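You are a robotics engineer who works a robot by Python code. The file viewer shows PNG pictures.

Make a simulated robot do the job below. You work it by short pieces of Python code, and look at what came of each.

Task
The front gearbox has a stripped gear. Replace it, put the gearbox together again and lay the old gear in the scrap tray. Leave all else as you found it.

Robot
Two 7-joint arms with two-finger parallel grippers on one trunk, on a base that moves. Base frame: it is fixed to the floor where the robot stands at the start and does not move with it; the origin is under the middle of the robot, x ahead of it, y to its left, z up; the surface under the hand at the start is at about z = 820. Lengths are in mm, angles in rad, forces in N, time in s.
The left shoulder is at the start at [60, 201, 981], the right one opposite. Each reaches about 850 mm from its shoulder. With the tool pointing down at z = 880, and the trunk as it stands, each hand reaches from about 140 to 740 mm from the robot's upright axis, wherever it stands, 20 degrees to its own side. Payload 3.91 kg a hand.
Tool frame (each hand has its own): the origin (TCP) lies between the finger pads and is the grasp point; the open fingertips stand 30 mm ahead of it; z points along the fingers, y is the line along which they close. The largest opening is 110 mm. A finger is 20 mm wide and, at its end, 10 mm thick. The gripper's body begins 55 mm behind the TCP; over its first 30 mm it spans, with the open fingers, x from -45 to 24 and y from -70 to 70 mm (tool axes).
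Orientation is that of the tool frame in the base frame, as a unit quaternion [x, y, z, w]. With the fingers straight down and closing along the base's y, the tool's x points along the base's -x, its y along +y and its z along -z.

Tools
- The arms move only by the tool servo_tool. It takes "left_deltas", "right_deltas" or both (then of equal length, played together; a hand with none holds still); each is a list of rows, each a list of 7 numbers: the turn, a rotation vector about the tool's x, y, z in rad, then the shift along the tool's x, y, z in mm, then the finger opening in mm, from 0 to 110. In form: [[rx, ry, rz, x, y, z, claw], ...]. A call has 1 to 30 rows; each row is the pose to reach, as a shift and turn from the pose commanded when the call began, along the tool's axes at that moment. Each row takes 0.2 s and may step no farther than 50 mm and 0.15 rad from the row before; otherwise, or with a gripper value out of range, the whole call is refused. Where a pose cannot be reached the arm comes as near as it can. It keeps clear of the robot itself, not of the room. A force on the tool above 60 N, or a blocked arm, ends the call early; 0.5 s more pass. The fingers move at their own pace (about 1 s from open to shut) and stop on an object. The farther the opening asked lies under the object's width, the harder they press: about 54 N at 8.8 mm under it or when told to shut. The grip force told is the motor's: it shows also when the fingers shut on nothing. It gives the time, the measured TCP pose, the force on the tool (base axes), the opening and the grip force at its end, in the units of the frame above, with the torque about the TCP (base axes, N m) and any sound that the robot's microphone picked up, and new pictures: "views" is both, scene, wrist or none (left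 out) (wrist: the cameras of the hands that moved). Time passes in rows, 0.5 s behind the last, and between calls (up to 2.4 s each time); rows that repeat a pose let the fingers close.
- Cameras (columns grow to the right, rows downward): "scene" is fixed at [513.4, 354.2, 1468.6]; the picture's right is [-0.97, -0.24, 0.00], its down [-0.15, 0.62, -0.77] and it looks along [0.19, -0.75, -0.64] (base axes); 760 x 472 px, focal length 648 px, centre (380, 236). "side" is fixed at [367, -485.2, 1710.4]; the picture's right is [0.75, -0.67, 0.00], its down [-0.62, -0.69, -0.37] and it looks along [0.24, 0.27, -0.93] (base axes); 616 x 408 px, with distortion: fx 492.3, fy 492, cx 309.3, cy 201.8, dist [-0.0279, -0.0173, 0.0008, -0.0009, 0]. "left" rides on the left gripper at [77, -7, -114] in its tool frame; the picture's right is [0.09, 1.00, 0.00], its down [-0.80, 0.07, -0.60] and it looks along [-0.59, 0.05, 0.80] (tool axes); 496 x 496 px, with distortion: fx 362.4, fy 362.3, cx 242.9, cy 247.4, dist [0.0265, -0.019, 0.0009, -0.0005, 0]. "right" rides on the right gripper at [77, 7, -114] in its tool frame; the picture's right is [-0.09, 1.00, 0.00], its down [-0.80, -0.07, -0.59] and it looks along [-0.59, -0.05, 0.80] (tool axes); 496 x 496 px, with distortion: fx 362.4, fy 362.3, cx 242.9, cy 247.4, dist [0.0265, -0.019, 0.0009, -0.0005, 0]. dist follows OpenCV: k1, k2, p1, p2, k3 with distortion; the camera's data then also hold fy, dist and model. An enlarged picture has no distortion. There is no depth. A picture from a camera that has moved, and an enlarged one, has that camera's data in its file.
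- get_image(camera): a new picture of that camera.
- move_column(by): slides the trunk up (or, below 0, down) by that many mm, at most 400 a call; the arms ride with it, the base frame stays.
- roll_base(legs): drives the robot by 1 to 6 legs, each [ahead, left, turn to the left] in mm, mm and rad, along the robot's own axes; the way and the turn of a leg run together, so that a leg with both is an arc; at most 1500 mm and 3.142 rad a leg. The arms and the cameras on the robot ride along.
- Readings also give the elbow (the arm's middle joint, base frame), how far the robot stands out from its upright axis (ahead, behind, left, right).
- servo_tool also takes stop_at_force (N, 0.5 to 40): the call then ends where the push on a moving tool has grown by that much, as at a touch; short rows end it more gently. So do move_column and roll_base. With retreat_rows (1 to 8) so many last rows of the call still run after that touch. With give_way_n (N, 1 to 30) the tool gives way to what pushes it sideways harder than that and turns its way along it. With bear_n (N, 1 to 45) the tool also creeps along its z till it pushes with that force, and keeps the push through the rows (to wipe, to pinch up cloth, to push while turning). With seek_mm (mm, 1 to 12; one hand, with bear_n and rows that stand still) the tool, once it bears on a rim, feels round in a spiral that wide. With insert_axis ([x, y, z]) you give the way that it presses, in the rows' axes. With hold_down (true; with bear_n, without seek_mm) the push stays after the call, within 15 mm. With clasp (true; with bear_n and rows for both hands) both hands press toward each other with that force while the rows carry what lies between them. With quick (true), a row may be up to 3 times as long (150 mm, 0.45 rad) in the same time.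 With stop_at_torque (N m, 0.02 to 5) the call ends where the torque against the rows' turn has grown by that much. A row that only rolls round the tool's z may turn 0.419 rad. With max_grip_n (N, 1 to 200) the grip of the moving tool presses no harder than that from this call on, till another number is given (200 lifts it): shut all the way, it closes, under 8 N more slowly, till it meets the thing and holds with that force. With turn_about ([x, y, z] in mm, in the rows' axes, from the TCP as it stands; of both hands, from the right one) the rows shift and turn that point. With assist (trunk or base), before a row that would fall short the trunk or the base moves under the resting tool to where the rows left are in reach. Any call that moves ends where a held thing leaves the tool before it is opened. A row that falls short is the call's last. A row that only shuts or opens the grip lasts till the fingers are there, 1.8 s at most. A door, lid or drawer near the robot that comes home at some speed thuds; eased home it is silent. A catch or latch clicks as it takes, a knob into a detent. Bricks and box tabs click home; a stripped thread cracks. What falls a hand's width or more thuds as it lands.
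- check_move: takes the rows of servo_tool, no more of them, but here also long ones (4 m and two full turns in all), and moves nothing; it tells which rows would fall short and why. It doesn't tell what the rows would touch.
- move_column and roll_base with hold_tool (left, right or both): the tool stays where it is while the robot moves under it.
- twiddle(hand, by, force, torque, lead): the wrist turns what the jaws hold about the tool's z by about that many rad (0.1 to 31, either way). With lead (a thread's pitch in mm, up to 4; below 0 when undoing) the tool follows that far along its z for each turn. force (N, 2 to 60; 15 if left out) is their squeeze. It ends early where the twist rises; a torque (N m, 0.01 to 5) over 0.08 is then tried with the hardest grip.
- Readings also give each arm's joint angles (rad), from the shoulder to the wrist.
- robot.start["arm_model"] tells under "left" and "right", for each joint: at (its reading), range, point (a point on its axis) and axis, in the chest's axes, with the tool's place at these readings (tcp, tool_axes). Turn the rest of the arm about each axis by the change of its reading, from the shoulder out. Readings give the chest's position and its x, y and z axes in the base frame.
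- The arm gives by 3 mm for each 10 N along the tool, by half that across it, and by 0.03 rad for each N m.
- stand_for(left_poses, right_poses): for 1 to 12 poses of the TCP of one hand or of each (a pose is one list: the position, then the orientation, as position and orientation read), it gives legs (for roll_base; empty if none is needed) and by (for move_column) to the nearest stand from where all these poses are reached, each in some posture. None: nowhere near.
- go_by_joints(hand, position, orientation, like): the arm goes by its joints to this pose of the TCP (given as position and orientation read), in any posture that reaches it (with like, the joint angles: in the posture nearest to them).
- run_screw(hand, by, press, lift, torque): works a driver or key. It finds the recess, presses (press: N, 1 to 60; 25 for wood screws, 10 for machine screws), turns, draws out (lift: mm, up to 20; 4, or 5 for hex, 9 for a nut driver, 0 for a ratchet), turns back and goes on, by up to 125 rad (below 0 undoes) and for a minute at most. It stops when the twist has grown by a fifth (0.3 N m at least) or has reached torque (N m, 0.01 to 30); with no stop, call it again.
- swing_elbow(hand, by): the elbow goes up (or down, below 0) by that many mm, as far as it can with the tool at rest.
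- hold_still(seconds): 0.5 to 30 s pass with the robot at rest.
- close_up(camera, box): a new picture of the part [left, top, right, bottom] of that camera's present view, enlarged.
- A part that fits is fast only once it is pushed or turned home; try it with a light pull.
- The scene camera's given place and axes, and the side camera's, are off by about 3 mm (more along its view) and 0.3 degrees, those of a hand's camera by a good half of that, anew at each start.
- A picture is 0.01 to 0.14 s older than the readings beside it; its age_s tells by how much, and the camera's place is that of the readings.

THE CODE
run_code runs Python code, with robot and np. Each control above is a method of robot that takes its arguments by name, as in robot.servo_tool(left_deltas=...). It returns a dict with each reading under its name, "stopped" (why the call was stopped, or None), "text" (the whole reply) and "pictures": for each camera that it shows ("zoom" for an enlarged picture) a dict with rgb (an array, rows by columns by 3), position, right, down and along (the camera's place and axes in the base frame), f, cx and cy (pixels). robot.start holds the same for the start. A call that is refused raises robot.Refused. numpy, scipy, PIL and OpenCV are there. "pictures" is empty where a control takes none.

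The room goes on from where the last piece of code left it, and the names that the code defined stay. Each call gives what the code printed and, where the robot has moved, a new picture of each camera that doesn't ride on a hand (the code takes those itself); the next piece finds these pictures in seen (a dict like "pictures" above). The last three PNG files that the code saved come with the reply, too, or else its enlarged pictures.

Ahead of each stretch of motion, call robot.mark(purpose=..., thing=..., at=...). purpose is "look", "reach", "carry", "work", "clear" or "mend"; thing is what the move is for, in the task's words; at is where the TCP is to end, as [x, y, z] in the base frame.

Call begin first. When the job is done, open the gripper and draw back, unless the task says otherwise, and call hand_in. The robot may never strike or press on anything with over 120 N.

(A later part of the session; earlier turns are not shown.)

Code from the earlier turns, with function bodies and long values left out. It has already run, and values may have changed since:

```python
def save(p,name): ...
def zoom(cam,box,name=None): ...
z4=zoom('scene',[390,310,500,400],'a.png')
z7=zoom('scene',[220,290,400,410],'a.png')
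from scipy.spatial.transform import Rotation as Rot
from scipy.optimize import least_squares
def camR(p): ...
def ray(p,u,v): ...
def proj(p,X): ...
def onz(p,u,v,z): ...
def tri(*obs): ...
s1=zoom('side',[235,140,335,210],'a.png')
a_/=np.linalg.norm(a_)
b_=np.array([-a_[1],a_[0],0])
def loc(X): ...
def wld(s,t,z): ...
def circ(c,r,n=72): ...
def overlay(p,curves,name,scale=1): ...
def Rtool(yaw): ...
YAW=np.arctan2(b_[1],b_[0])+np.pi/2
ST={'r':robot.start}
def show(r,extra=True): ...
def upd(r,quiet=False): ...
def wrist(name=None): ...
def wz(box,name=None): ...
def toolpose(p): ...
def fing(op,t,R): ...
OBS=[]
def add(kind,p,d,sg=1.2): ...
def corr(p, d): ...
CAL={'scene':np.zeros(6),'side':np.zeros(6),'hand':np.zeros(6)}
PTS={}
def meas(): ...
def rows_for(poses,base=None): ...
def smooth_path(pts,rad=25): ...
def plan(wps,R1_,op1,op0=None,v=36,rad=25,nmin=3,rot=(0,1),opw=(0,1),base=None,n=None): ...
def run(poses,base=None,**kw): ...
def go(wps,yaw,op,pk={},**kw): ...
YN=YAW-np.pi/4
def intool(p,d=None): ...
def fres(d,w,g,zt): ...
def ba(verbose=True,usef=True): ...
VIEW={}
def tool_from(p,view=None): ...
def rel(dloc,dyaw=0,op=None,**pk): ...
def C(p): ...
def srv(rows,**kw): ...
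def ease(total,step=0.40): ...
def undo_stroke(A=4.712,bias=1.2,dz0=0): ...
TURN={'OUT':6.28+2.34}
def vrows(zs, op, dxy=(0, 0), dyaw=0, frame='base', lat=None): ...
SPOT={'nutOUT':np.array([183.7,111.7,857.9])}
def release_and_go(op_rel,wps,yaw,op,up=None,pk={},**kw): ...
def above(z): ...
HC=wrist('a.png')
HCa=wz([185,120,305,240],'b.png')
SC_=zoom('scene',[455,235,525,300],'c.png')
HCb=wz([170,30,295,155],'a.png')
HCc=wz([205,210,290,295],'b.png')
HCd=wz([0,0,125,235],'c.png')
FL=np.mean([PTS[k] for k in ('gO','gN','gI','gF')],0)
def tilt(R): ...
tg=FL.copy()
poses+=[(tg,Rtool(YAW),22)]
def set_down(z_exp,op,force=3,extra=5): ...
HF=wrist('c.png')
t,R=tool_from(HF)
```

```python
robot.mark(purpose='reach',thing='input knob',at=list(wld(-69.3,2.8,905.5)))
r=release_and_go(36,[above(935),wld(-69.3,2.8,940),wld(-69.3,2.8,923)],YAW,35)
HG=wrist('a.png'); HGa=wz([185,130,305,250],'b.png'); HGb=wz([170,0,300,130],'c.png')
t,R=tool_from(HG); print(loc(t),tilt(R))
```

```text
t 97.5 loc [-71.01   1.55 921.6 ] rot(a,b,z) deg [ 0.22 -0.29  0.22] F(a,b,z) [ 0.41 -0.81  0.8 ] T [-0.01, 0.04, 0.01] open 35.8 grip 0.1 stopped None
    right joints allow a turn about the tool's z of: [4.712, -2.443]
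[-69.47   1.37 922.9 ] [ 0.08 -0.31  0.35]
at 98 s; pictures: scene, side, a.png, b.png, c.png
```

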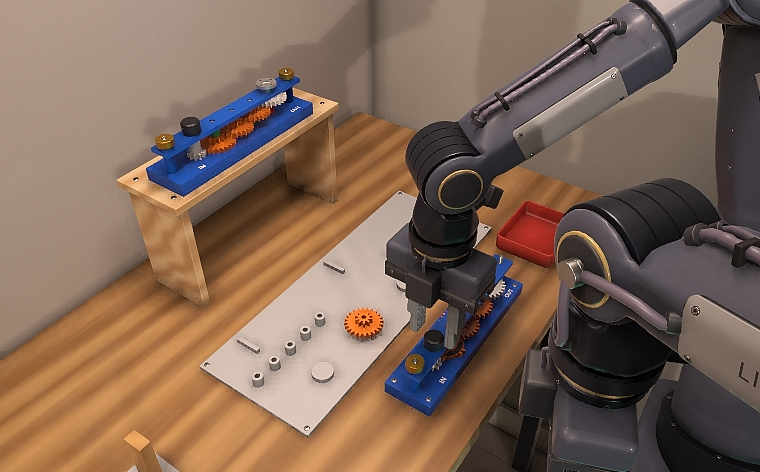

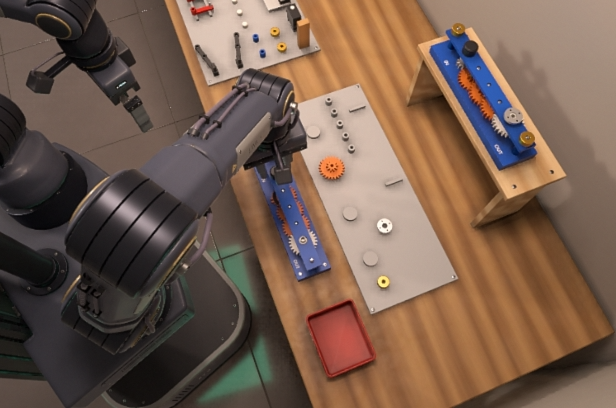

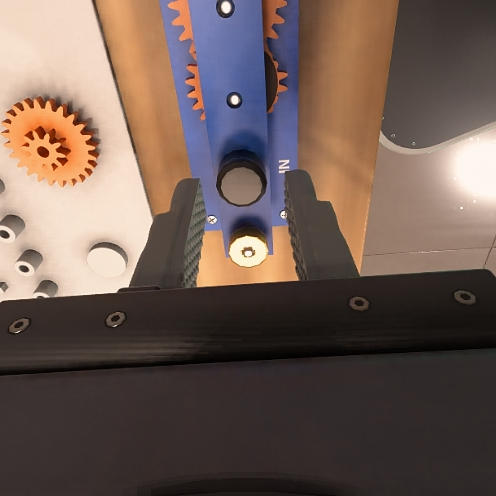

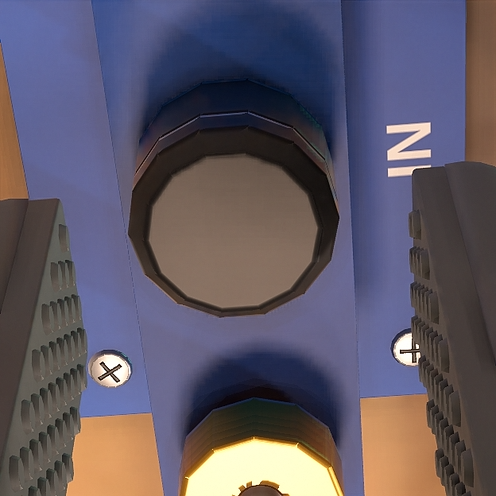

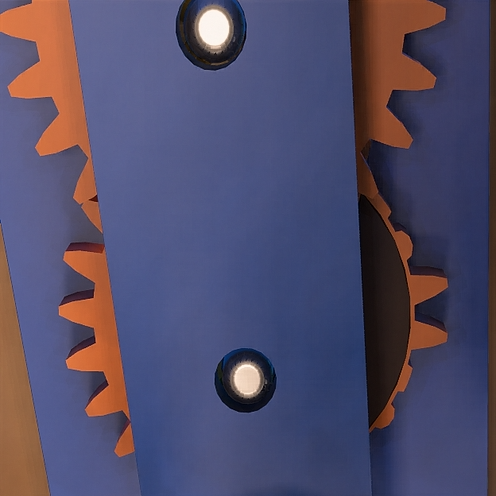

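```python
HGc=wz([205,205,295,295],'a.png'); HGd=wz([0,90,110,200],'b.png'); HGe=wz([0,190,135,305],'c.png')
```

```text
at 98 s; pictures: a.png, b.png, c.png
```

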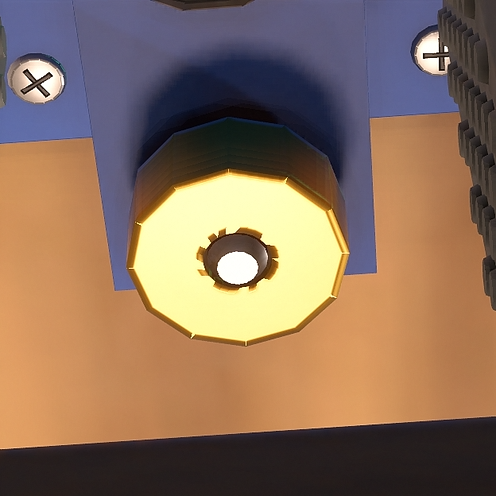

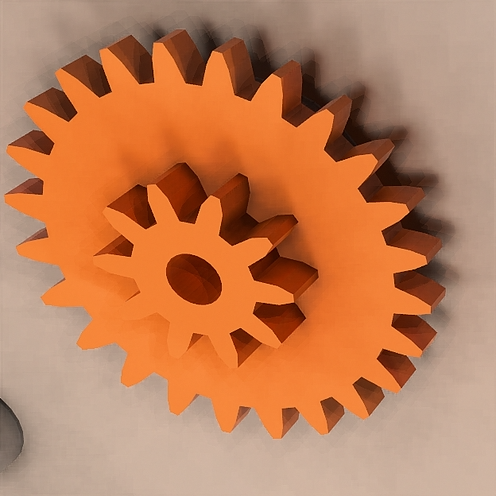

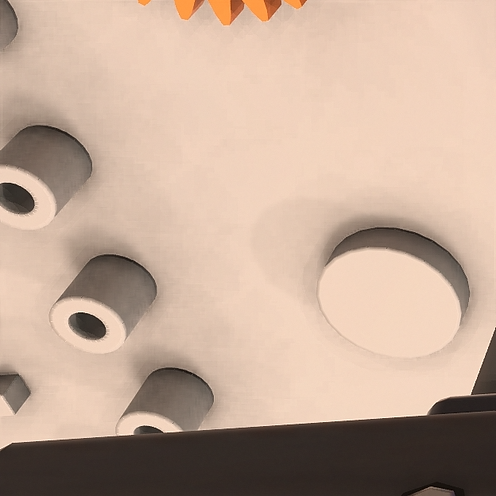

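```python
add('hG',HGc,dict(scrA=(36,83),sIN=(237,268)))
add('hG',HGc,dict(scrB=(441,54)),3)
add('hG',HGb,dict(p1=(247,381),p2=(214,27)),3)
add('hG',HGd,dict(spare=(194,279)))
add('hG',HGe,dict(pad1=(390,302),t2=(87,325)))
add('hG',HGa,dict(knob=(233,229)),1.5)
add('scene',z4,dict(knob=(320,137)),1.5); add('side',s1,dict(knob=(256,184)),1.5)
add('scene',z7,dict(pad1=(430,317),t2=(238,273),spare=(592,106)))
ba()
t,R=tool_from(HG,'hG'); print(loc(t),R.T@(PTS['knob']-t),tilt(R))
def grab(t,R,tg,yaw,op_pre,op_grip,n=4):
    b=(t,Rot.from_matrix(R)); poses=plan([tg],Rtool(yaw),op_pre,base=b,n=n)+[(tg,Rtool(yaw),op_grip)]
    return run(poses,base=b)
tg=PTS['knob'].copy(); tg[2]=906
r=grab(t,R,tg,YAW,31,18)
HH=wrist(); HHa=wz([185,140,305,260],'a.png')
```

```text
cost 92.15295551396045 n 129 FP [ 9.57  0.58 30.06]
scene [-0.05 -0.22  0.08] [ 0.25  1.33 -1.38]
side [-0.04  0.09  0.07] [ 0.84 -0.07 -0.69]
hand [-0.03  0.09 -0.04] [-0.68  0.08 -2.1 ]
h0 [-0.01  0.01  0.  ] [ 0.05  0.08 -0.01]
h1 [ 0.07 -0.05 -0.07] [-0.22 -0.87 -0.06]
h2 [ 0.01 -0.12  0.06] [-0.73 -0.36 -0.07]
h3 [-0.11  0.05  0.  ] [0.24 1.07 0.27]
h9 [-0.    0.02 -0.07] [-0.12 -0.21  0.29]
hB [0.   0.01 0.  ] [ 0.15 -0.04 -0.05]
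hC [0.04 0.03 0.01] [ 0.45 -0.   -0.44]
hG [-0.01  0.03  0.02] [-0.35  0.44  0.13]
c1 [-221.57  240.08  825.22] [1.87 1.72 2.67]
c2 [-222.4    76.56  824.28] [1.38 1.59 2.58]
c3 [221.01  76.43 826.14] [0.35 0.39 0.83]
c4 [221.83 239.47 824.12] [1.56 1.92 2.68]
fF [ 68.59  12.66 882.95] [0.31 0.32 0.75]
fI [ 58.64   2.61 882.96] [0.3  0.33 0.74]
fN [ 68.62  -7.44 883.03] [0.3  0.32 0.75]
fO [ 78.62   2.53 882.95] [0.3  0.31 0.75]
gF [ 67.57  12.69 883.01] [0.27 0.29 0.67]
gI [ 58.46   1.78 882.91] [0.27 0.3  0.67]
gN [ 69.34  -7.38 882.97] [0.26 0.3  0.67]
gO [ 78.45   3.53 882.93] [0.26 0.29 0.67]
knob [-68.69   2.87 886.55] [0.39 0.5  0.8 ]
p1 [-34.65   2.72 871.05] [0.37 0.45 0.81]
p2 [ -0.4    2.64 870.55] [0.3  0.37 0.71]
p3 [ 34.07   2.62 870.79] [0.29 0.34 0.72]
pad1 [-150.39  109.57  830.77] [0.69 0.66 1.  ]
pad2 [ 39.81 109.9  831.25] [0.61 0.5  1.04]
pad3 [135.   109.69 831.12] [0.57 0.38 1.07]
sIN [-110.4     2.76  884.15] [0.41 0.58 0.78]
sOUT [110.1    2.65 884.38] [0.26 0.25 0.69]
scrA [-116.48   26.7   837.36] [0.47 0.58 0.88]
scrB [-116.59  -21.36  836.9 ] [0.48 0.66 0.98]
scrC [116.18 -21.55 837.71] [0.28 0.27 0.74]
scrD [116.2   26.66 837.39] [0.28 0.27 0.84]
spare [-59.77 111.88 846.1 ] [0.56 0.47 0.91]
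t2 [-162.    183.2   816.16] [0.9  0.7  1.11]
[('hC', 'p3', array([-2. ,  2.6])), ('hG', 'p2', array([3.7, 0.2])), ('hG', 't2', array([ 2.5, -0.9])), ('scene', 't2', array([-2.8, -3.8]))]
[-69.89   1.69 923.07] [ 1.02 -1.15 36.53] [ 0.04 -0.3   0.35]
t 99.1 loc [-67.92   3.88 906.7 ] rot(a,b,z) deg [-0.19  0.13 -0.09] F(a,b,z) [-0.05 -1.3   1.4 ] T [0.01, -0.01, -0.02] open 23.2 grip 28.4 stopped None
    right joints allow a turn about the tool's z of: [4.712, -2.443]
at 99 s; pictures: scene, side, a.png
```

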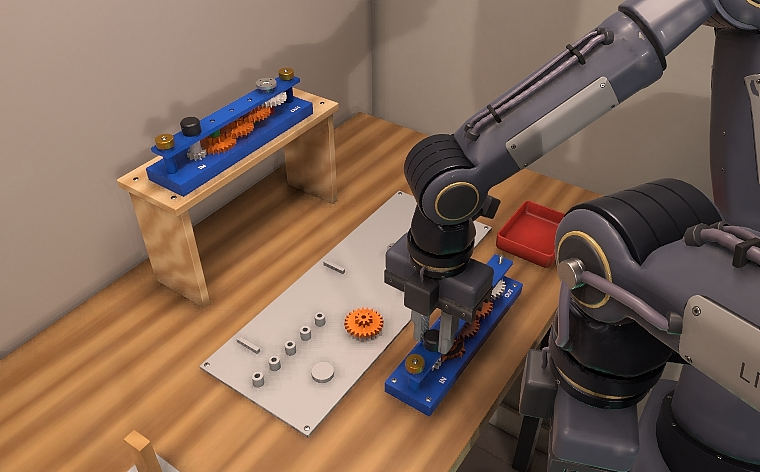

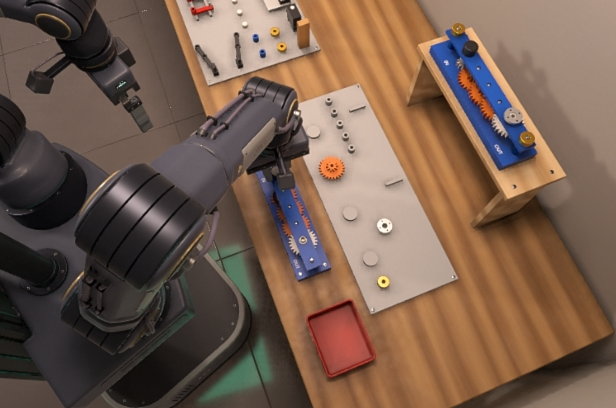

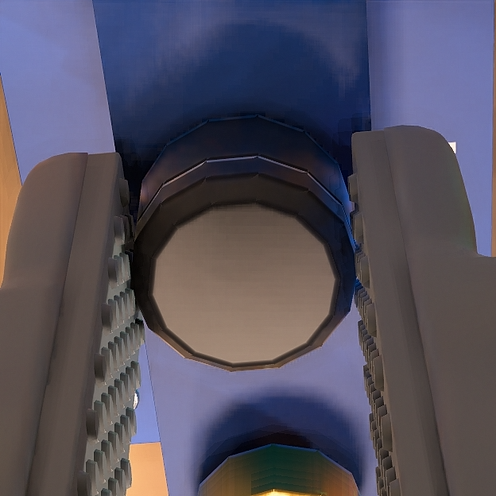

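```python
OBS[:]=[o for o in OBS if o[2]!='t2']; PTS.pop('t2'); ba(False)
robot.mark(purpose='work',thing='input knob',at=list(wld(-68.9,2.8,920)))
r=srv(vrows([1.5,3,4.5,6,8,11,14],18),stop_at_force=14)
if not r['stopped']:
    robot.mark(purpose='carry',thing='input knob',at=list(wld(-10,160,858)))
    r=go([above(940),wld(-10,160,930),wld(-10,160,866)],YAW,18,pk=dict(rad=[18,45]))
    r=set_down(858,18)
    HI=wrist('c.png'); HIa=wz([185,140,305,260],'a.png')
    t,R=tool_from(HI); print(loc(t)); SPOT['knob']=(loc(t)+loc(meas()[0]))/2
SI=zoom('scene',[395,315,475,385],'b.png')
```

```text
t 100.8 loc [-67.66   3.44 919.7 ] rot(a,b,z) deg [-0.44  0.17  0.07] F(a,b,z) [-1.35 -1.25 -1.8 ] T [0.1, 0.11, 0.0] open 23.2 grip 28.6 stopped None
    right joints allow a turn about the tool's z of: [4.712, -2.443]
t 103.2 loc [ -7.94 158.54 862.5 ] rot(a,b,z) deg [ 0.22  0.12 -0.09] F(a,b,z) [-0.26 -0.74 -0.3 ] T [0.02, -0.02, -0.02] open 23.3 grip 29.5 stopped None
    right joints allow a turn about the tool's z of: [4.887, -2.094] | heard: pop
t 104.8 loc [ -8.65 161.9  861.4 ] rot(a,b,z) deg [ 0.22  0.12 -0.09] F(a,b,z) [-0.31 -0.33  0.  ] T [0.01, -0.01, 0.0] open 23.3 grip 29.2 stopped stopped in row 6 (right hand): the force on the tool changed by as much as was asked; the commanded pose now lies on the row's line, as far along as the tool got
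    right joints allow a turn about the tool's z of: [4.887, -2.094] | stopped in row 6 (right hand): the force on the tool changed by as much as was asked; the commanded pose now lies on the row's line, as far along as the tool got
[ -7.66 161.38 861.47]
at 105 s; pictures: scene, side, c.png, a.png, b.png
```

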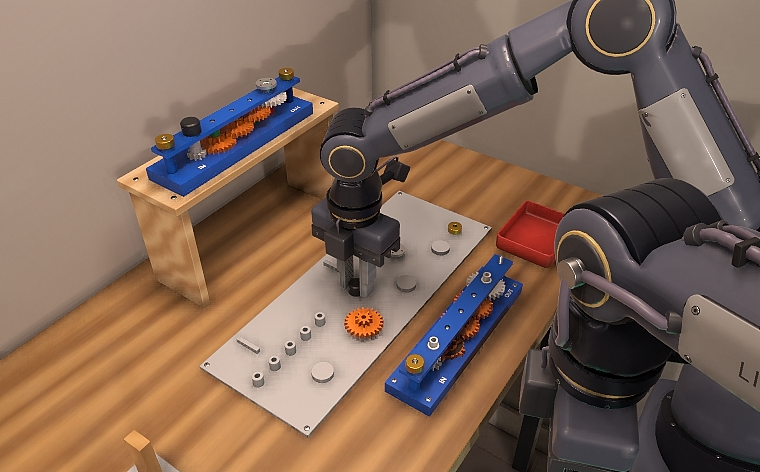

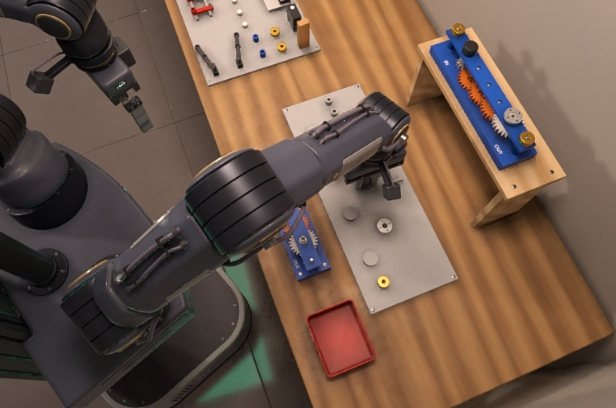

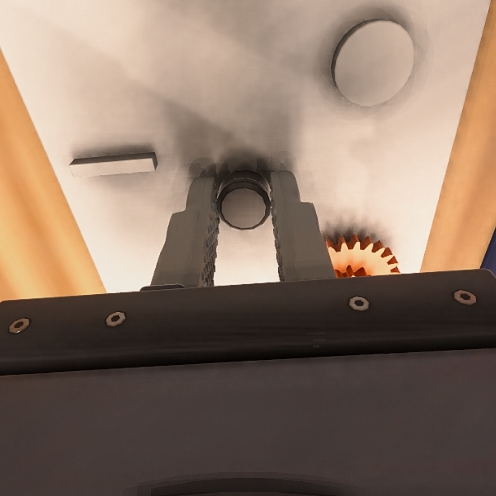

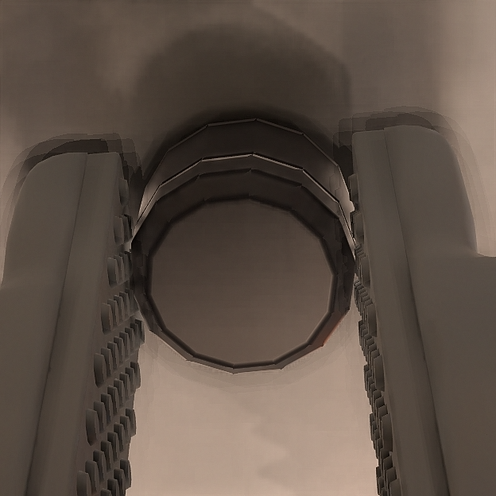

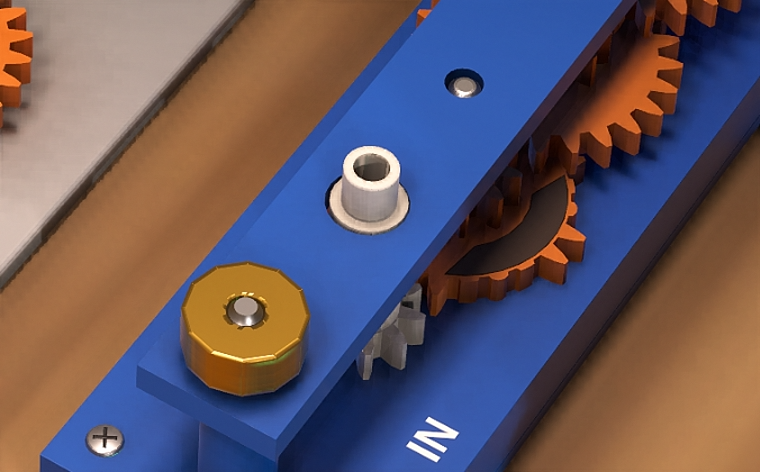

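```python
tg=PTS['sIN'].copy(); tg[2]=921
robot.mark(purpose='reach',thing='thumb nut at IN',at=[tg[0],tg[1],905])
tg2=tg.copy(); tg2[2]=938
r=release_and_go(32,[above(930),tg2,tg],YN,32)
HJ=wrist('a.png'); HJa=wz([185,130,305,250],'b.png'); HJb=wz([150,60,330,240],'c.png')
t,R=tool_from(HJ); print(loc(t),tilt(R),ST['r']['right_joint angles'])
```

```text
t 108.2 loc [-111.46    1.    918.9 ] rot(a,b,z) deg [  0.42  -0.01 -45.33] F(a,b,z) [-0.58  0.42 -0.7 ] T [0.0, 0.03, 0.01] open 32.2 grip 0.0 stopped None
    right joints allow a turn about the tool's z of: [3.84, -3.316]
[-110.21    1.05  919.81] [  0.21  -0.02 -45.2 ] [-0.461, 0.435, -0.162, 1.838, -0.321, 1.004, 0.08]
at 108 s; pictures: scene, side, a.png, b.png, c.png
```

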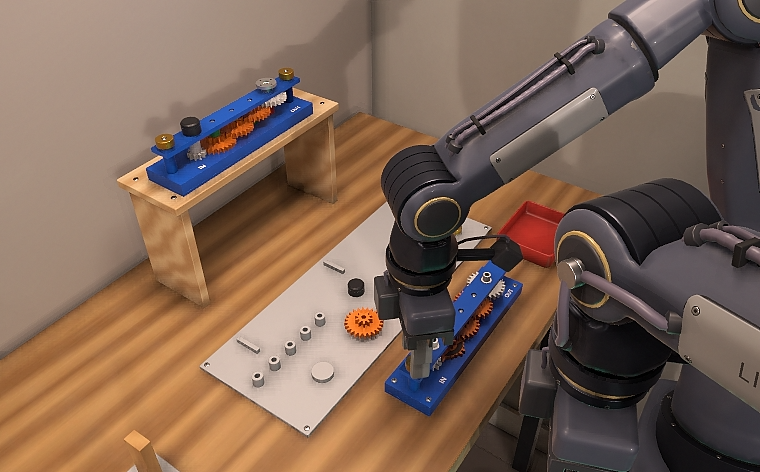

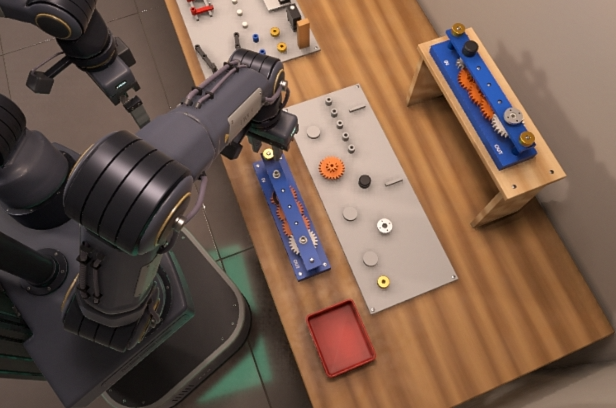

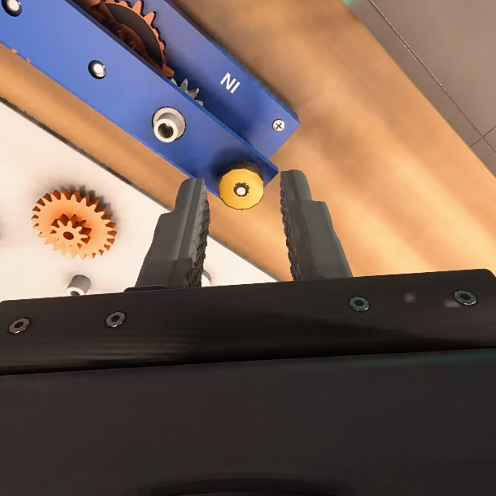

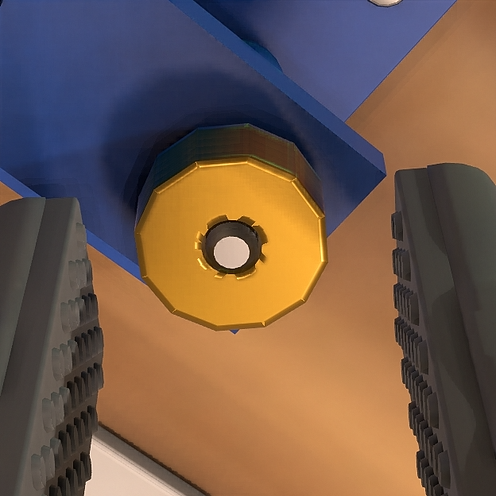

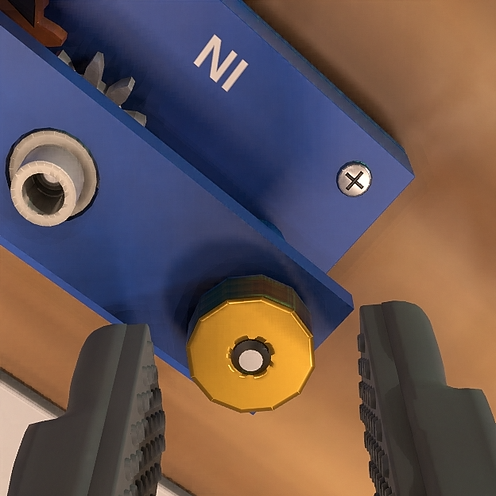

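```python
HJc=wz([20,175,130,285]); 
add('hJ',HJa,dict(sIN=(231,253))); add('hJ',HJb,dict(scrB=(354,180)))
ba(False)
t,R=tool_from(HJ,'hJ'); print(loc(t),R.T@(PTS['sIN']-t),tilt(R),loc(PTS['sIN']))
tg=PTS['sIN'].copy(); tg[2]=905.3
r=grab(t,R,tg,YN,28,10)
HK=wrist(); HKa=wz([185,140,305,260],'a.png')
```

```text
[-110.46    0.8   919.67] [-1.23 -1.46 35.29] [  0.19  -0.   -45.19] [-110.25    2.81  884.38]
t 109.6 loc [-111.42    4.32  906.  ] rot(a,b,z) deg [ -0.1    0.07 -45.33] F(a,b,z) [ 0.64 -0.29  2.  ] T [-0.12, -0.01, 0.01] open 20.7 grip 54.0 stopped None
    right joints allow a turn about the tool's z of: [3.84, -3.665]
at 110 s; pictures: scene, side, a.png
```

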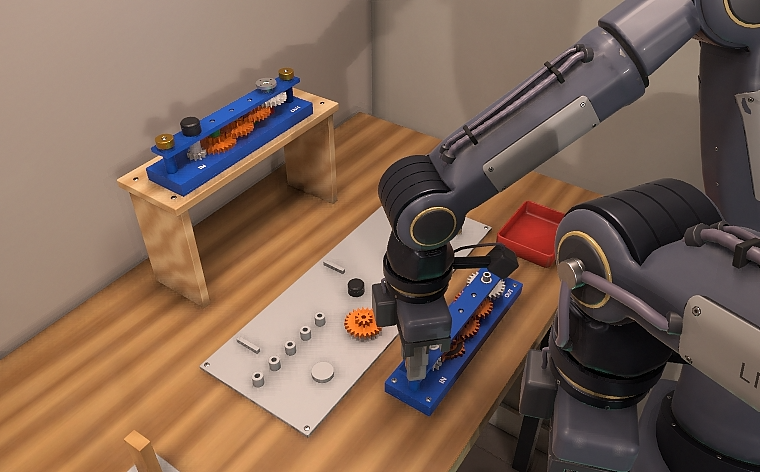

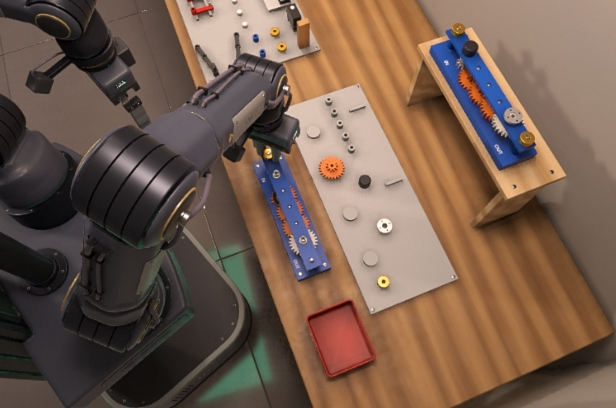

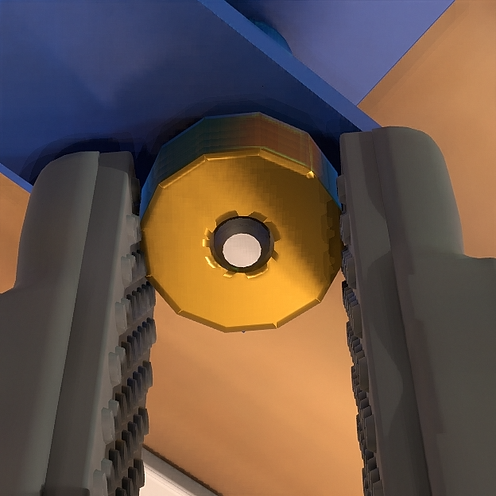

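```python
q=intool(HKa); t,R=tool_from(HK); print(loc(t),R.T@(PTS['sIN']-t))
for z in (20,21,22,23): print(onz(q,241,250,z))
c=onz(q,241,250,21.5)[:2]; print(c)
robot.mark(purpose='work',thing='thumb nut at IN',at=list(wld(-110.3,2.8,910)))
A=2.8; rows=[]
for th in [0.05,0.15]+list(0.15+(A-0.15)*ease(A-0.15)):
    cs,sn=np.cos(-th),np.sin(-th); d=c-np.array([cs*c[0]-sn*c[1],sn*c[0]+cs*c[1]])
    rows.append([0,0,-th,d[0],d[1],-th/6.283,10])
r=srv(rows,stop_at_torque=1.2); TURN['IN']=A
HL=wrist(); HLa=wz([185,140,305,260],'a.png'); q=intool(HLa)
```

```text
[-111.74    4.45  906.74] [ 2.2   0.06 22.36]
[ 2.29 -0.05 20.  ]
[ 1.73 -0.1  21.  ]
[ 1.17 -0.14 22.  ]
[ 0.61 -0.19 23.  ]
[ 1.45 -0.12]
t 112.0 loc [-109.76    1.31  907.  ] rot(a,b,z) deg [ -0.22   0.16 115.47] F(a,b,z) [-1.49 -3.44  0.7 ] T [-0.12, 0.17, -0.03] open 20.7 grip 54.0 stopped None
    right joints allow a turn about the tool's z of: [6.283, -0.873]
at 112 s; pictures: scene, side, a.png
```

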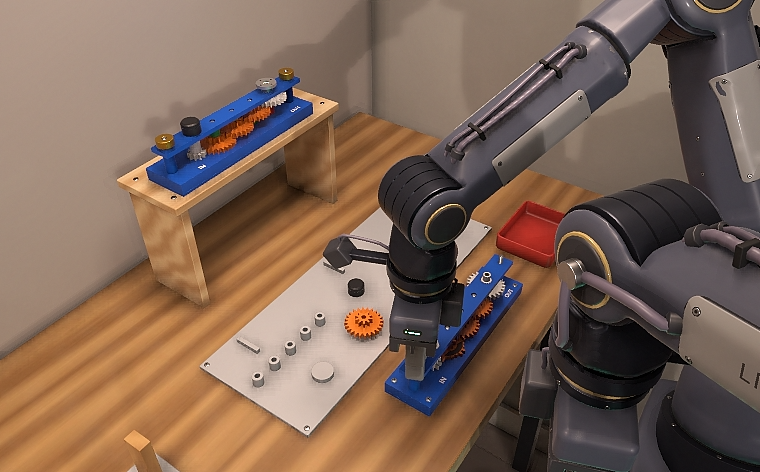

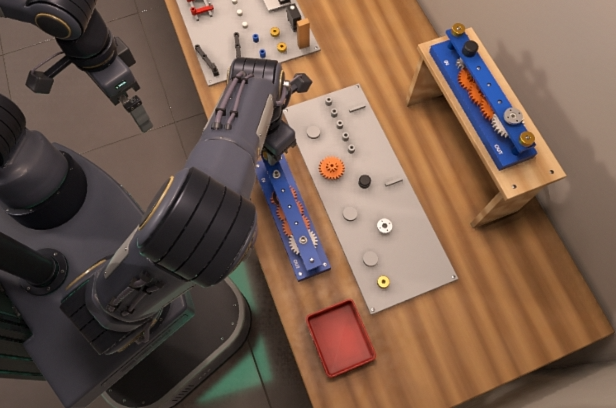

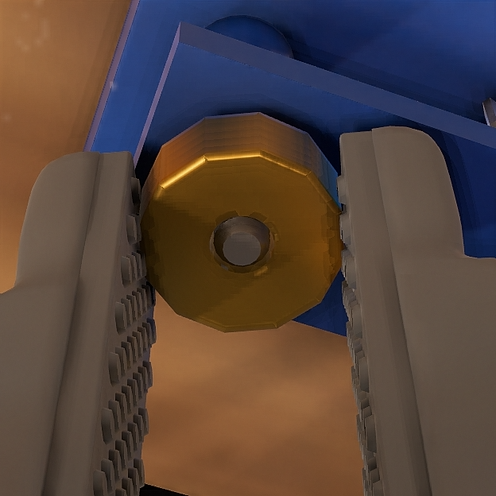

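```python
def stroke(A=4.712,pre=(0,0,0),bias=0,grip=17,opn=26,hold=0,sign=-1,**kw):
    rows=[[0,0,0,0,0,0,opn]]; px,py,pz=pre
    for e in ease(A,0.41): rows.append([0,0,-sign*A*e,px*e,py*e,pz*e,opn])
    rows.append([0,0,-sign*A,px,py,pz,grip])
    for e in ease(A,0.41): rows.append([0,0,-sign*A*(1-e),px,py,pz+sign*(A/6.283+bias)*e,grip])
    rows+=[rows[-1]]*hold
    return srv(rows[:30],**kw)
for i in range(5):
    r=stroke(pre=(1.05,-0.35,0.5) if i==0 else (0,0,0),bias=2 if i==4 else 0,hold=2 if i==4 else 0); TURN['IN']+=4.712
    if r['stopped']: break
HM=wrist(); HMa=wz([185,140,305,260],'a.png'); zoom('scene',[385,335,455,395],'b.png');
```

```text
t 119.8 loc [-109.89    3.08  907.  ] rot(a,b,z) deg [  0.08   0.11 115.47] F(a,b,z) [-1.04  0.79  1.  ] T [0.01, -0.02, -0.02] open 21.0 grip 23.5 stopped None
    right joints allow a turn about the tool's z of: [6.283, -0.873]
t 127.2 loc [-110.18    1.58  906.2 ] rot(a,b,z) deg [ -0.08  -0.11 115.82] F(a,b,z) [-1.23 -2.7   0.3 ] T [-0.04, 0.13, -0.02] open 21.0 grip 22.0 stopped None
    right joints allow a turn about the tool's z of: [6.283, -0.873]
t 134.4 loc [-109.94    1.78  907.7 ] rot(a,b,z) deg [ -0.38  -0.07 115.59] F(a,b,z) [ 2.75 -1.64 -0.4 ] T [-0.01, 0.05, 0.0] open 21.0 grip 22.2 stopped None
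    right joints allow a turn about the tool's z of: [6.283, -0.873]
t 141.6 loc [-109.21    1.84  907.9 ] rot(a,b,z) deg [  0.19   0.03 115.47] F(a,b,z) [-2.07 -1.31  2.3 ] T [0.06, 0.0, -0.04] open 21.0 grip 21.9 stopped None
    right joints allow a turn about the tool's z of: [6.283, -0.873]
t 148.8 loc [-109.68    2.52  912.5 ] rot(a,b,z) deg [ -0.27  -0.15 115.47] F(a,b,z) [ 0.27 -0.43 -0.2 ] T [0.0, 0.0, -0.01] open 21.0 grip 21.4 stopped None
    right_mean force: [-0.2, 0.45, -0.06] | right joints allow a turn about the tool's z of: [6.283, -0.873]
at 149 s; pictures: scene, side, a.png, b.png
```

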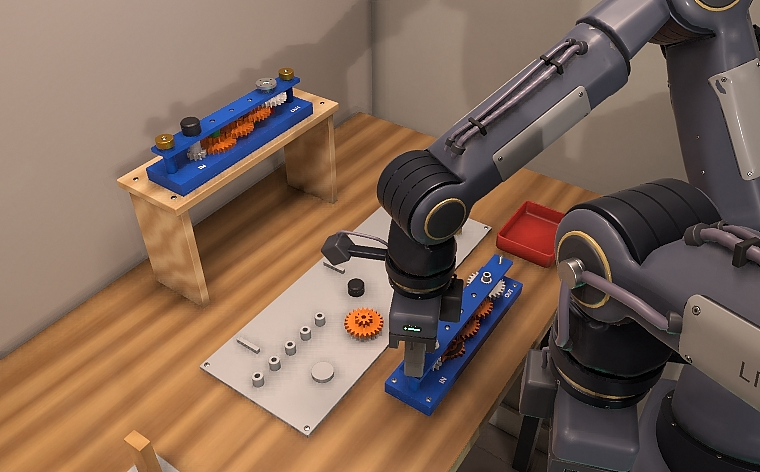

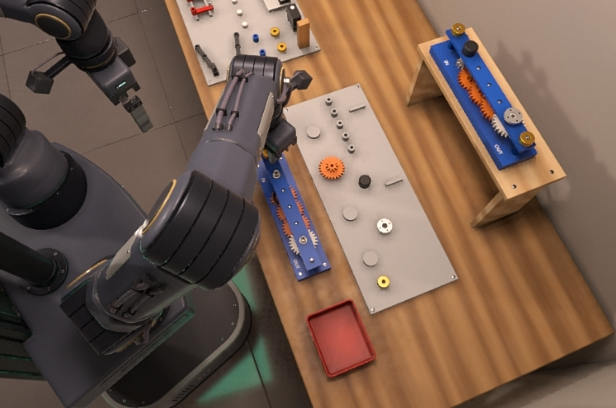

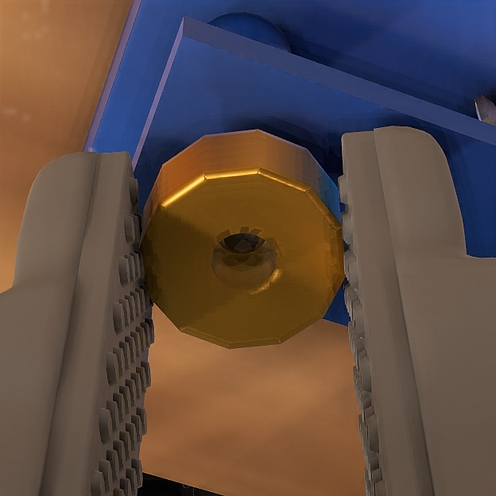

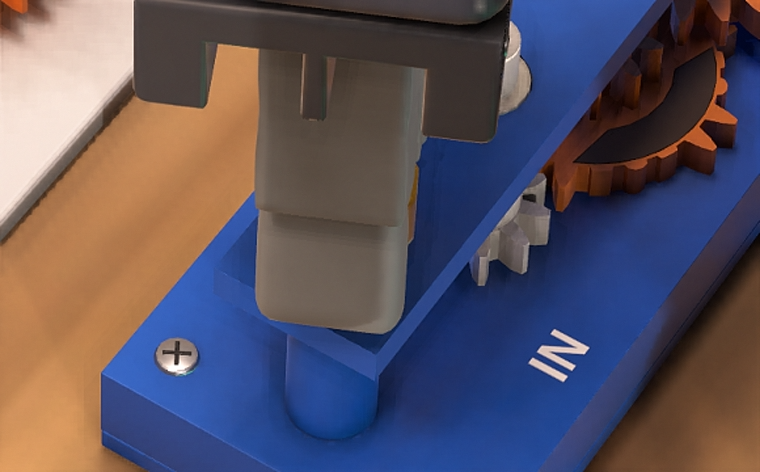

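```python
robot.mark(purpose='carry',thing='thumb nut at IN',at=list(wld(-200,108,858)))
r=srv(vrows([1.5,4,8,12],17),stop_at_force=6)
if not r['stopped']:
    r=go([above(940),wld(-200,108,930),wld(-200,108,866)],YAW,17,pk=dict(rad=[14,45],rot=(0.1,1)))
    r=set_down(858,17)
    HN=wrist('c.png'); HNa=wz([185,140,305,260],'a.png')
    t,R=tool_from(HN); print(loc(t)); SPOT['nutIN']=(loc(t)+loc(meas()[0]))/2
SN=zoom('scene',[380,240,540,400],'b.png')
```

```text
t 150.1 loc [-110.75    3.4   922.3 ] rot(a,b,z) deg [ -0.19  -0.03 115.24] F(a,b,z) [ 0.71 -0.48  0.1 ] T [0.01, -0.02, 0.0] open 21.0 grip 21.6 stopped None
    right joints allow a turn about the tool's z of: [6.283, -0.524]
t 155.2 loc [-201.05  106.89  868.3 ] rot(a,b,z) deg [-0.09  0.07  0.22] F(a,b,z) [-0.08 -0.35  0.8 ] T [-0.01, -0.03, -0.02] open 21.0 grip 22.0 stopped None
    right joints allow a turn about the tool's z of: [4.189, -2.618]
t 156.8 loc [-201.03  107.96  858.5 ] rot(a,b,z) deg [-0.19  0.13  0.22] F(a,b,z) [ 0.15 -0.69 -0.2 ] T [-0.01, 0.01, 0.02] open 21.0 grip 21.4 stopped stopped in row 5 (right hand): the force on the tool changed by as much as was asked; the commanded pose now lies on the row's line, as far along as the tool got
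    right joints allow a turn about the tool's z of: [4.189, -2.618] | stopped in row 5 (right hand): the force on the tool changed by as much as was asked; the commanded pose now lies on the row's line, as far along as the tool got
[-199.8   108.08  859.4 ]
at 157 s; pictures: scene, side, c.png, a.png, b.png
```

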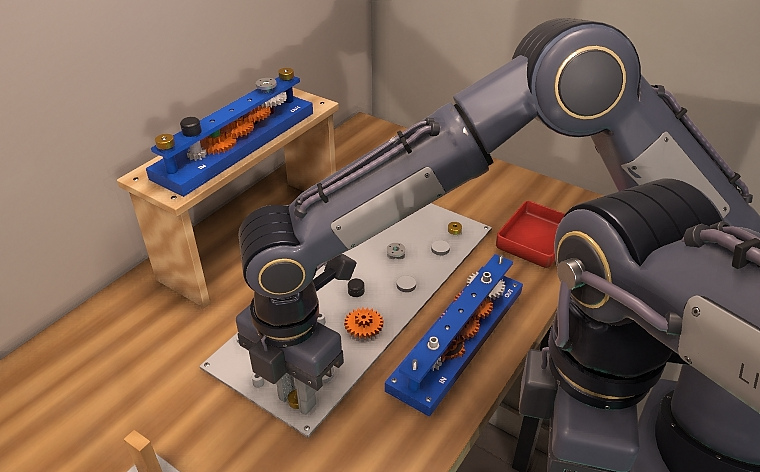

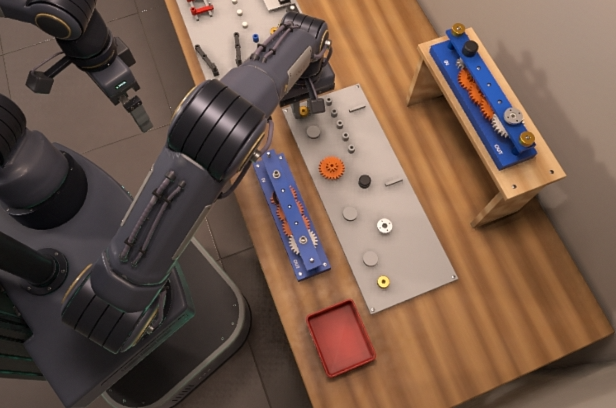

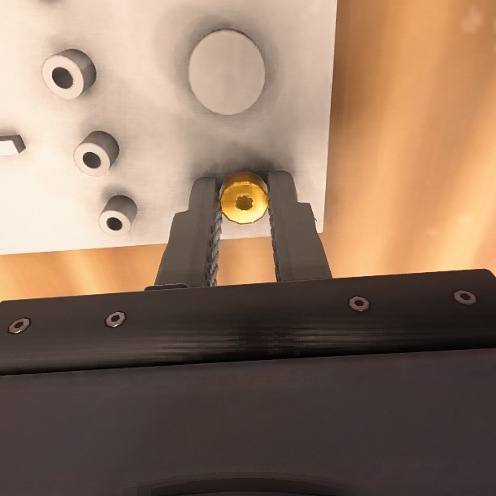

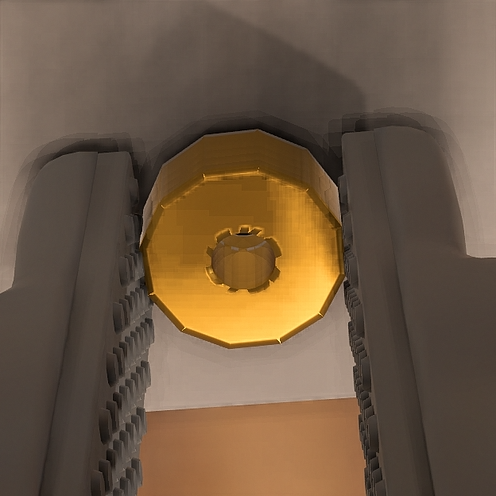

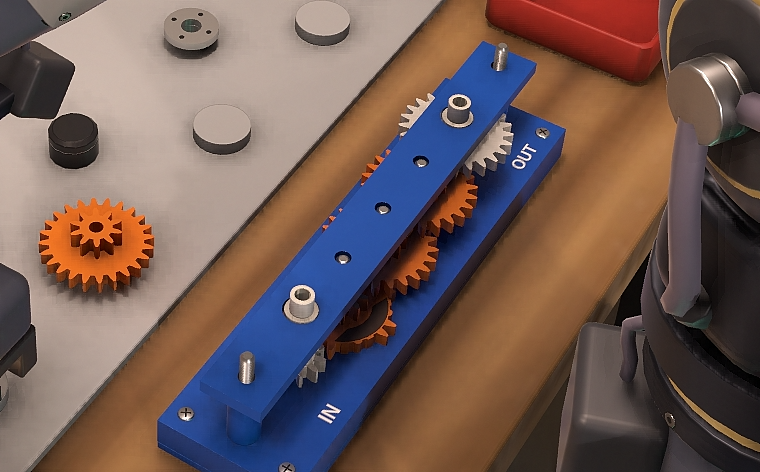

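```python
robot.mark(purpose='reach',thing='gearbox top plate',at=list(wld(-0.2,2.7,891)))
r=release_and_go(30,[above(930),wld(-0.2,2.7,938),wld(-0.2,2.7,910)],YAW,40)
HO=wrist('a.png'); HOa=wz([175,120,315,260],'b.png'); HOb=wz([160,0,300,140],'c.png')
t,R=tool_from(HO); print(loc(t),tilt(R))
```

```text
t 160.4 loc [  1.36   1.51 909.4 ] rot(a,b,z) deg [ 0.35 -0.1  -0.09] F(a,b,z) [0.04 0.76 0.  ] T [0.0, 0.0, 0.01] open 39.7 grip 0.1 stopped None
    right joints allow a turn about the tool's z of: [5.061, -2.094]
[  2.79   2.79 909.79] [ 0.23 -0.18  0.07]
at 160 s; pictures: scene, side, a.png, b.png, c.png
```

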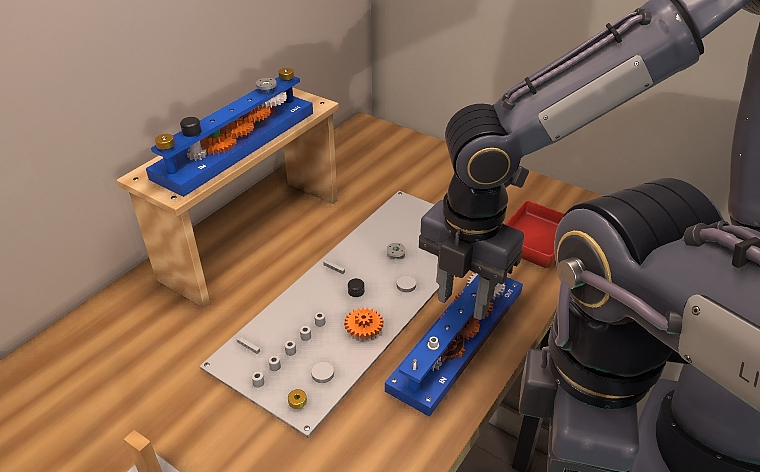

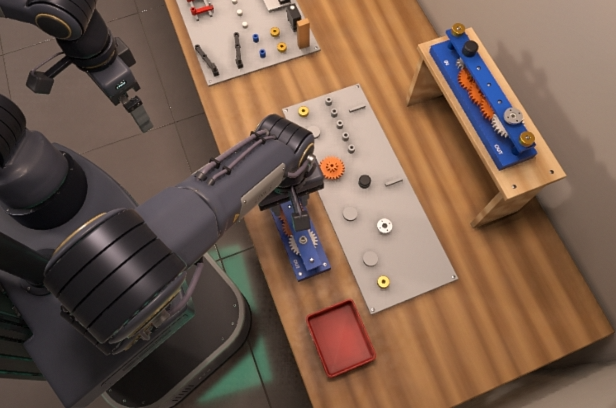

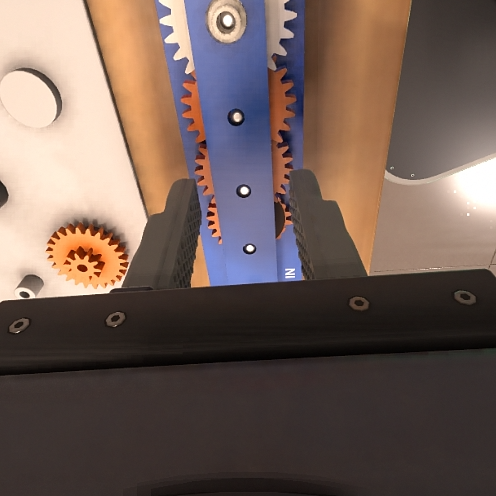

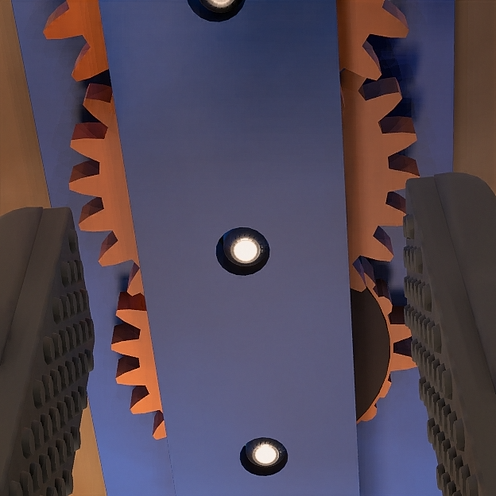

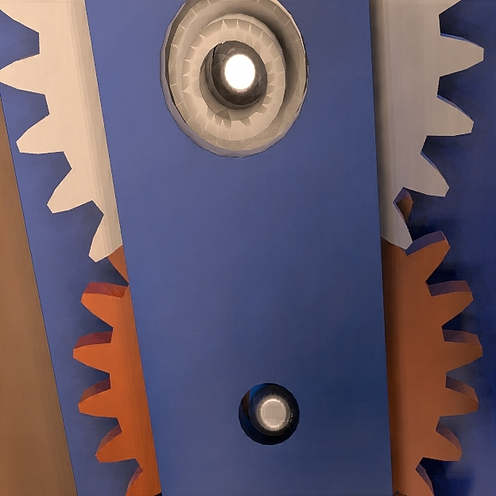

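```python
HOc=wz([0,55,100,155]); HOd=wz([35,205,135,305]); 
def localize(obs,sig=1.5,verbose=True):
    def f(d):
        res=[(proj(corr(p,CAL['hand']+d),PTS[n] if isinstance(n,str) else n)-(u,v))/sig for p,n,u,v in obs]
        return np.r_[np.concatenate(res),d/[.0015,.0015,.0015,.6,.6,.6]]
    s=least_squares(f,np.zeros(6),x_scale='jac'); VIEW['cur']=s.x
    t,R=tool_from(obs[0][0],'cur')
    if verbose: print('TCP',loc(t),'tilt',tilt(R),'res',(s.fun[:-6]*sig).round(1),'d',s.x[3:])
    return t,R
def CC(p): return corr(p,CAL['hand']+VIEW['cur'])
t,R=localize([(HOa,'p2',245,250),(HOa,'p1',265,454),(HOb,'p3',272,412)])
print('p4',loc(onz(CC(HOb),240,72,870.8)))
for nm,p,uv in [('h1',HOa,(263,456)),('h2',HOa,(243,251)),('h3',HOb,(269,414)),('eF',HOb,(92,50)),('eF',HOa,(168,450)),('eN',HOb,(372,50)),('eN',HOa,(356,450))]: print(nm,loc(onz(CC(p),*uv,871.6)))
save(HOc,'a.png'); save(HOd,'b.png')
# gear tip heights from the tip radius
for nm,p,cs,uvs in [('out',HOb,68.6,[(484,54),(472,126),(446,190),(17,142),(47,209)]),('g3',HOb,34.2,[(472,296),(481,350),(476,404),(73,353),(80,405)]),('g2',HOa,-0.3,[(415,138),(71,150),(70,186),(80,225),(98,262)]),('g1',HOa,-34.7,[(112,347),(116,379),(131,410),(116,313)])]:
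    for z in np.arange(838,868,1.0):
        rr=[np.hypot(*(loc(onz(CC(p),u,v,z))[:2]-(cs,2.8))) for u,v in uvs]
        if abs(np.mean(rr)-26)<0.15: print(nm,z,np.round(rr,2))
```

```text
TCP [  2.52   2.48 909.78] tilt [ 0.21 -0.16  0.05] res [-0.3 -1.1 -0.7  0.6  1.   0.7] d [0.33 0.17 0.15]
p4 [ 68.56   2.75 870.8 ]
h1 [-34.45   2.94 871.6 ]
h2 [ -0.11   2.96 871.6 ]
h3 [ 34.26   3.16 871.6 ]
eF [ 71.81  17.41 871.6 ]
eF [-32.14  16.97 871.6 ]
eN [ 69.34 -10.78 871.6 ]
eN [-34.51 -10.96 871.6 ]
out 863.0 [25.85 25.74 25.65 26.14 26.51]
g3 855.0 [26.26 26.36 26.37 25.69 25.6 ]
g3 856.0 [26.22 26.26 26.2  25.55 25.39]
g2 848.0 [25.57 25.84 26.12 26.26 26.78]
g2 849.0 [25.54 25.77 25.95 25.98 26.39]
g1 839.0 [25.61 26.38 26.95 25.19]
g1 867.0 [27.62 24.48 20.69 30.7 ]
at 160 s; pictures: a.png, b.png
```

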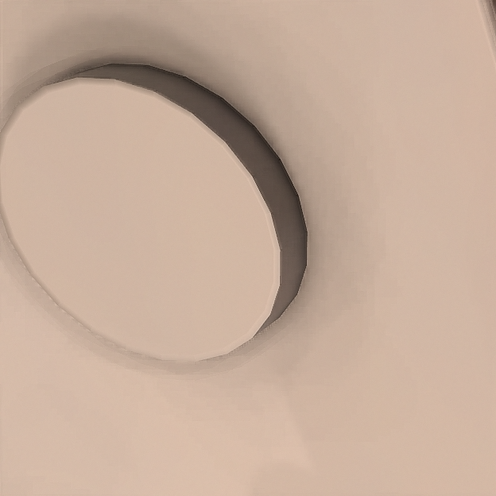

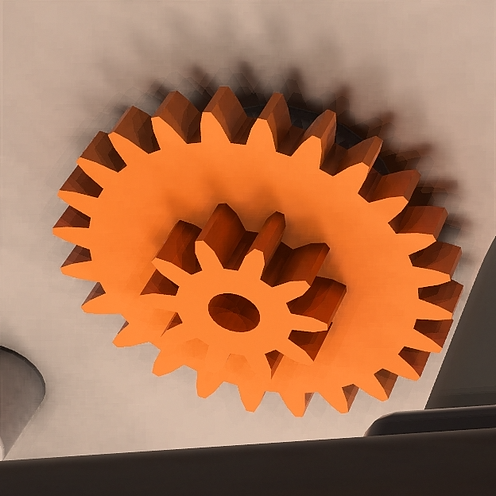

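```python
r=grab(t,R,wld(-0.1,3.0,891.8),YAW+np.radians(0.12),35,15,n=5)
HP=wrist(); HPa=wz([175,120,315,260],'a.png'); HPb=wz([160,0,300,140],'b.png'); HPc=wz([200,205,290,295],'c.png')
```

```text
t 162.5 loc [ -2.7    0.96 891.6 ] rot(a,b,z) deg [-0.25  0.45 -0.09] F(a,b,z) [ 0.14  1.33 -0.4 ] T [0.03, 0.0, 0.0] open 26.9 grip 53.8 stopped None
    right joints allow a turn about the tool's z of: [4.887, -2.269]
at 163 s; pictures: scene, side, a.png, b.png, c.png
```

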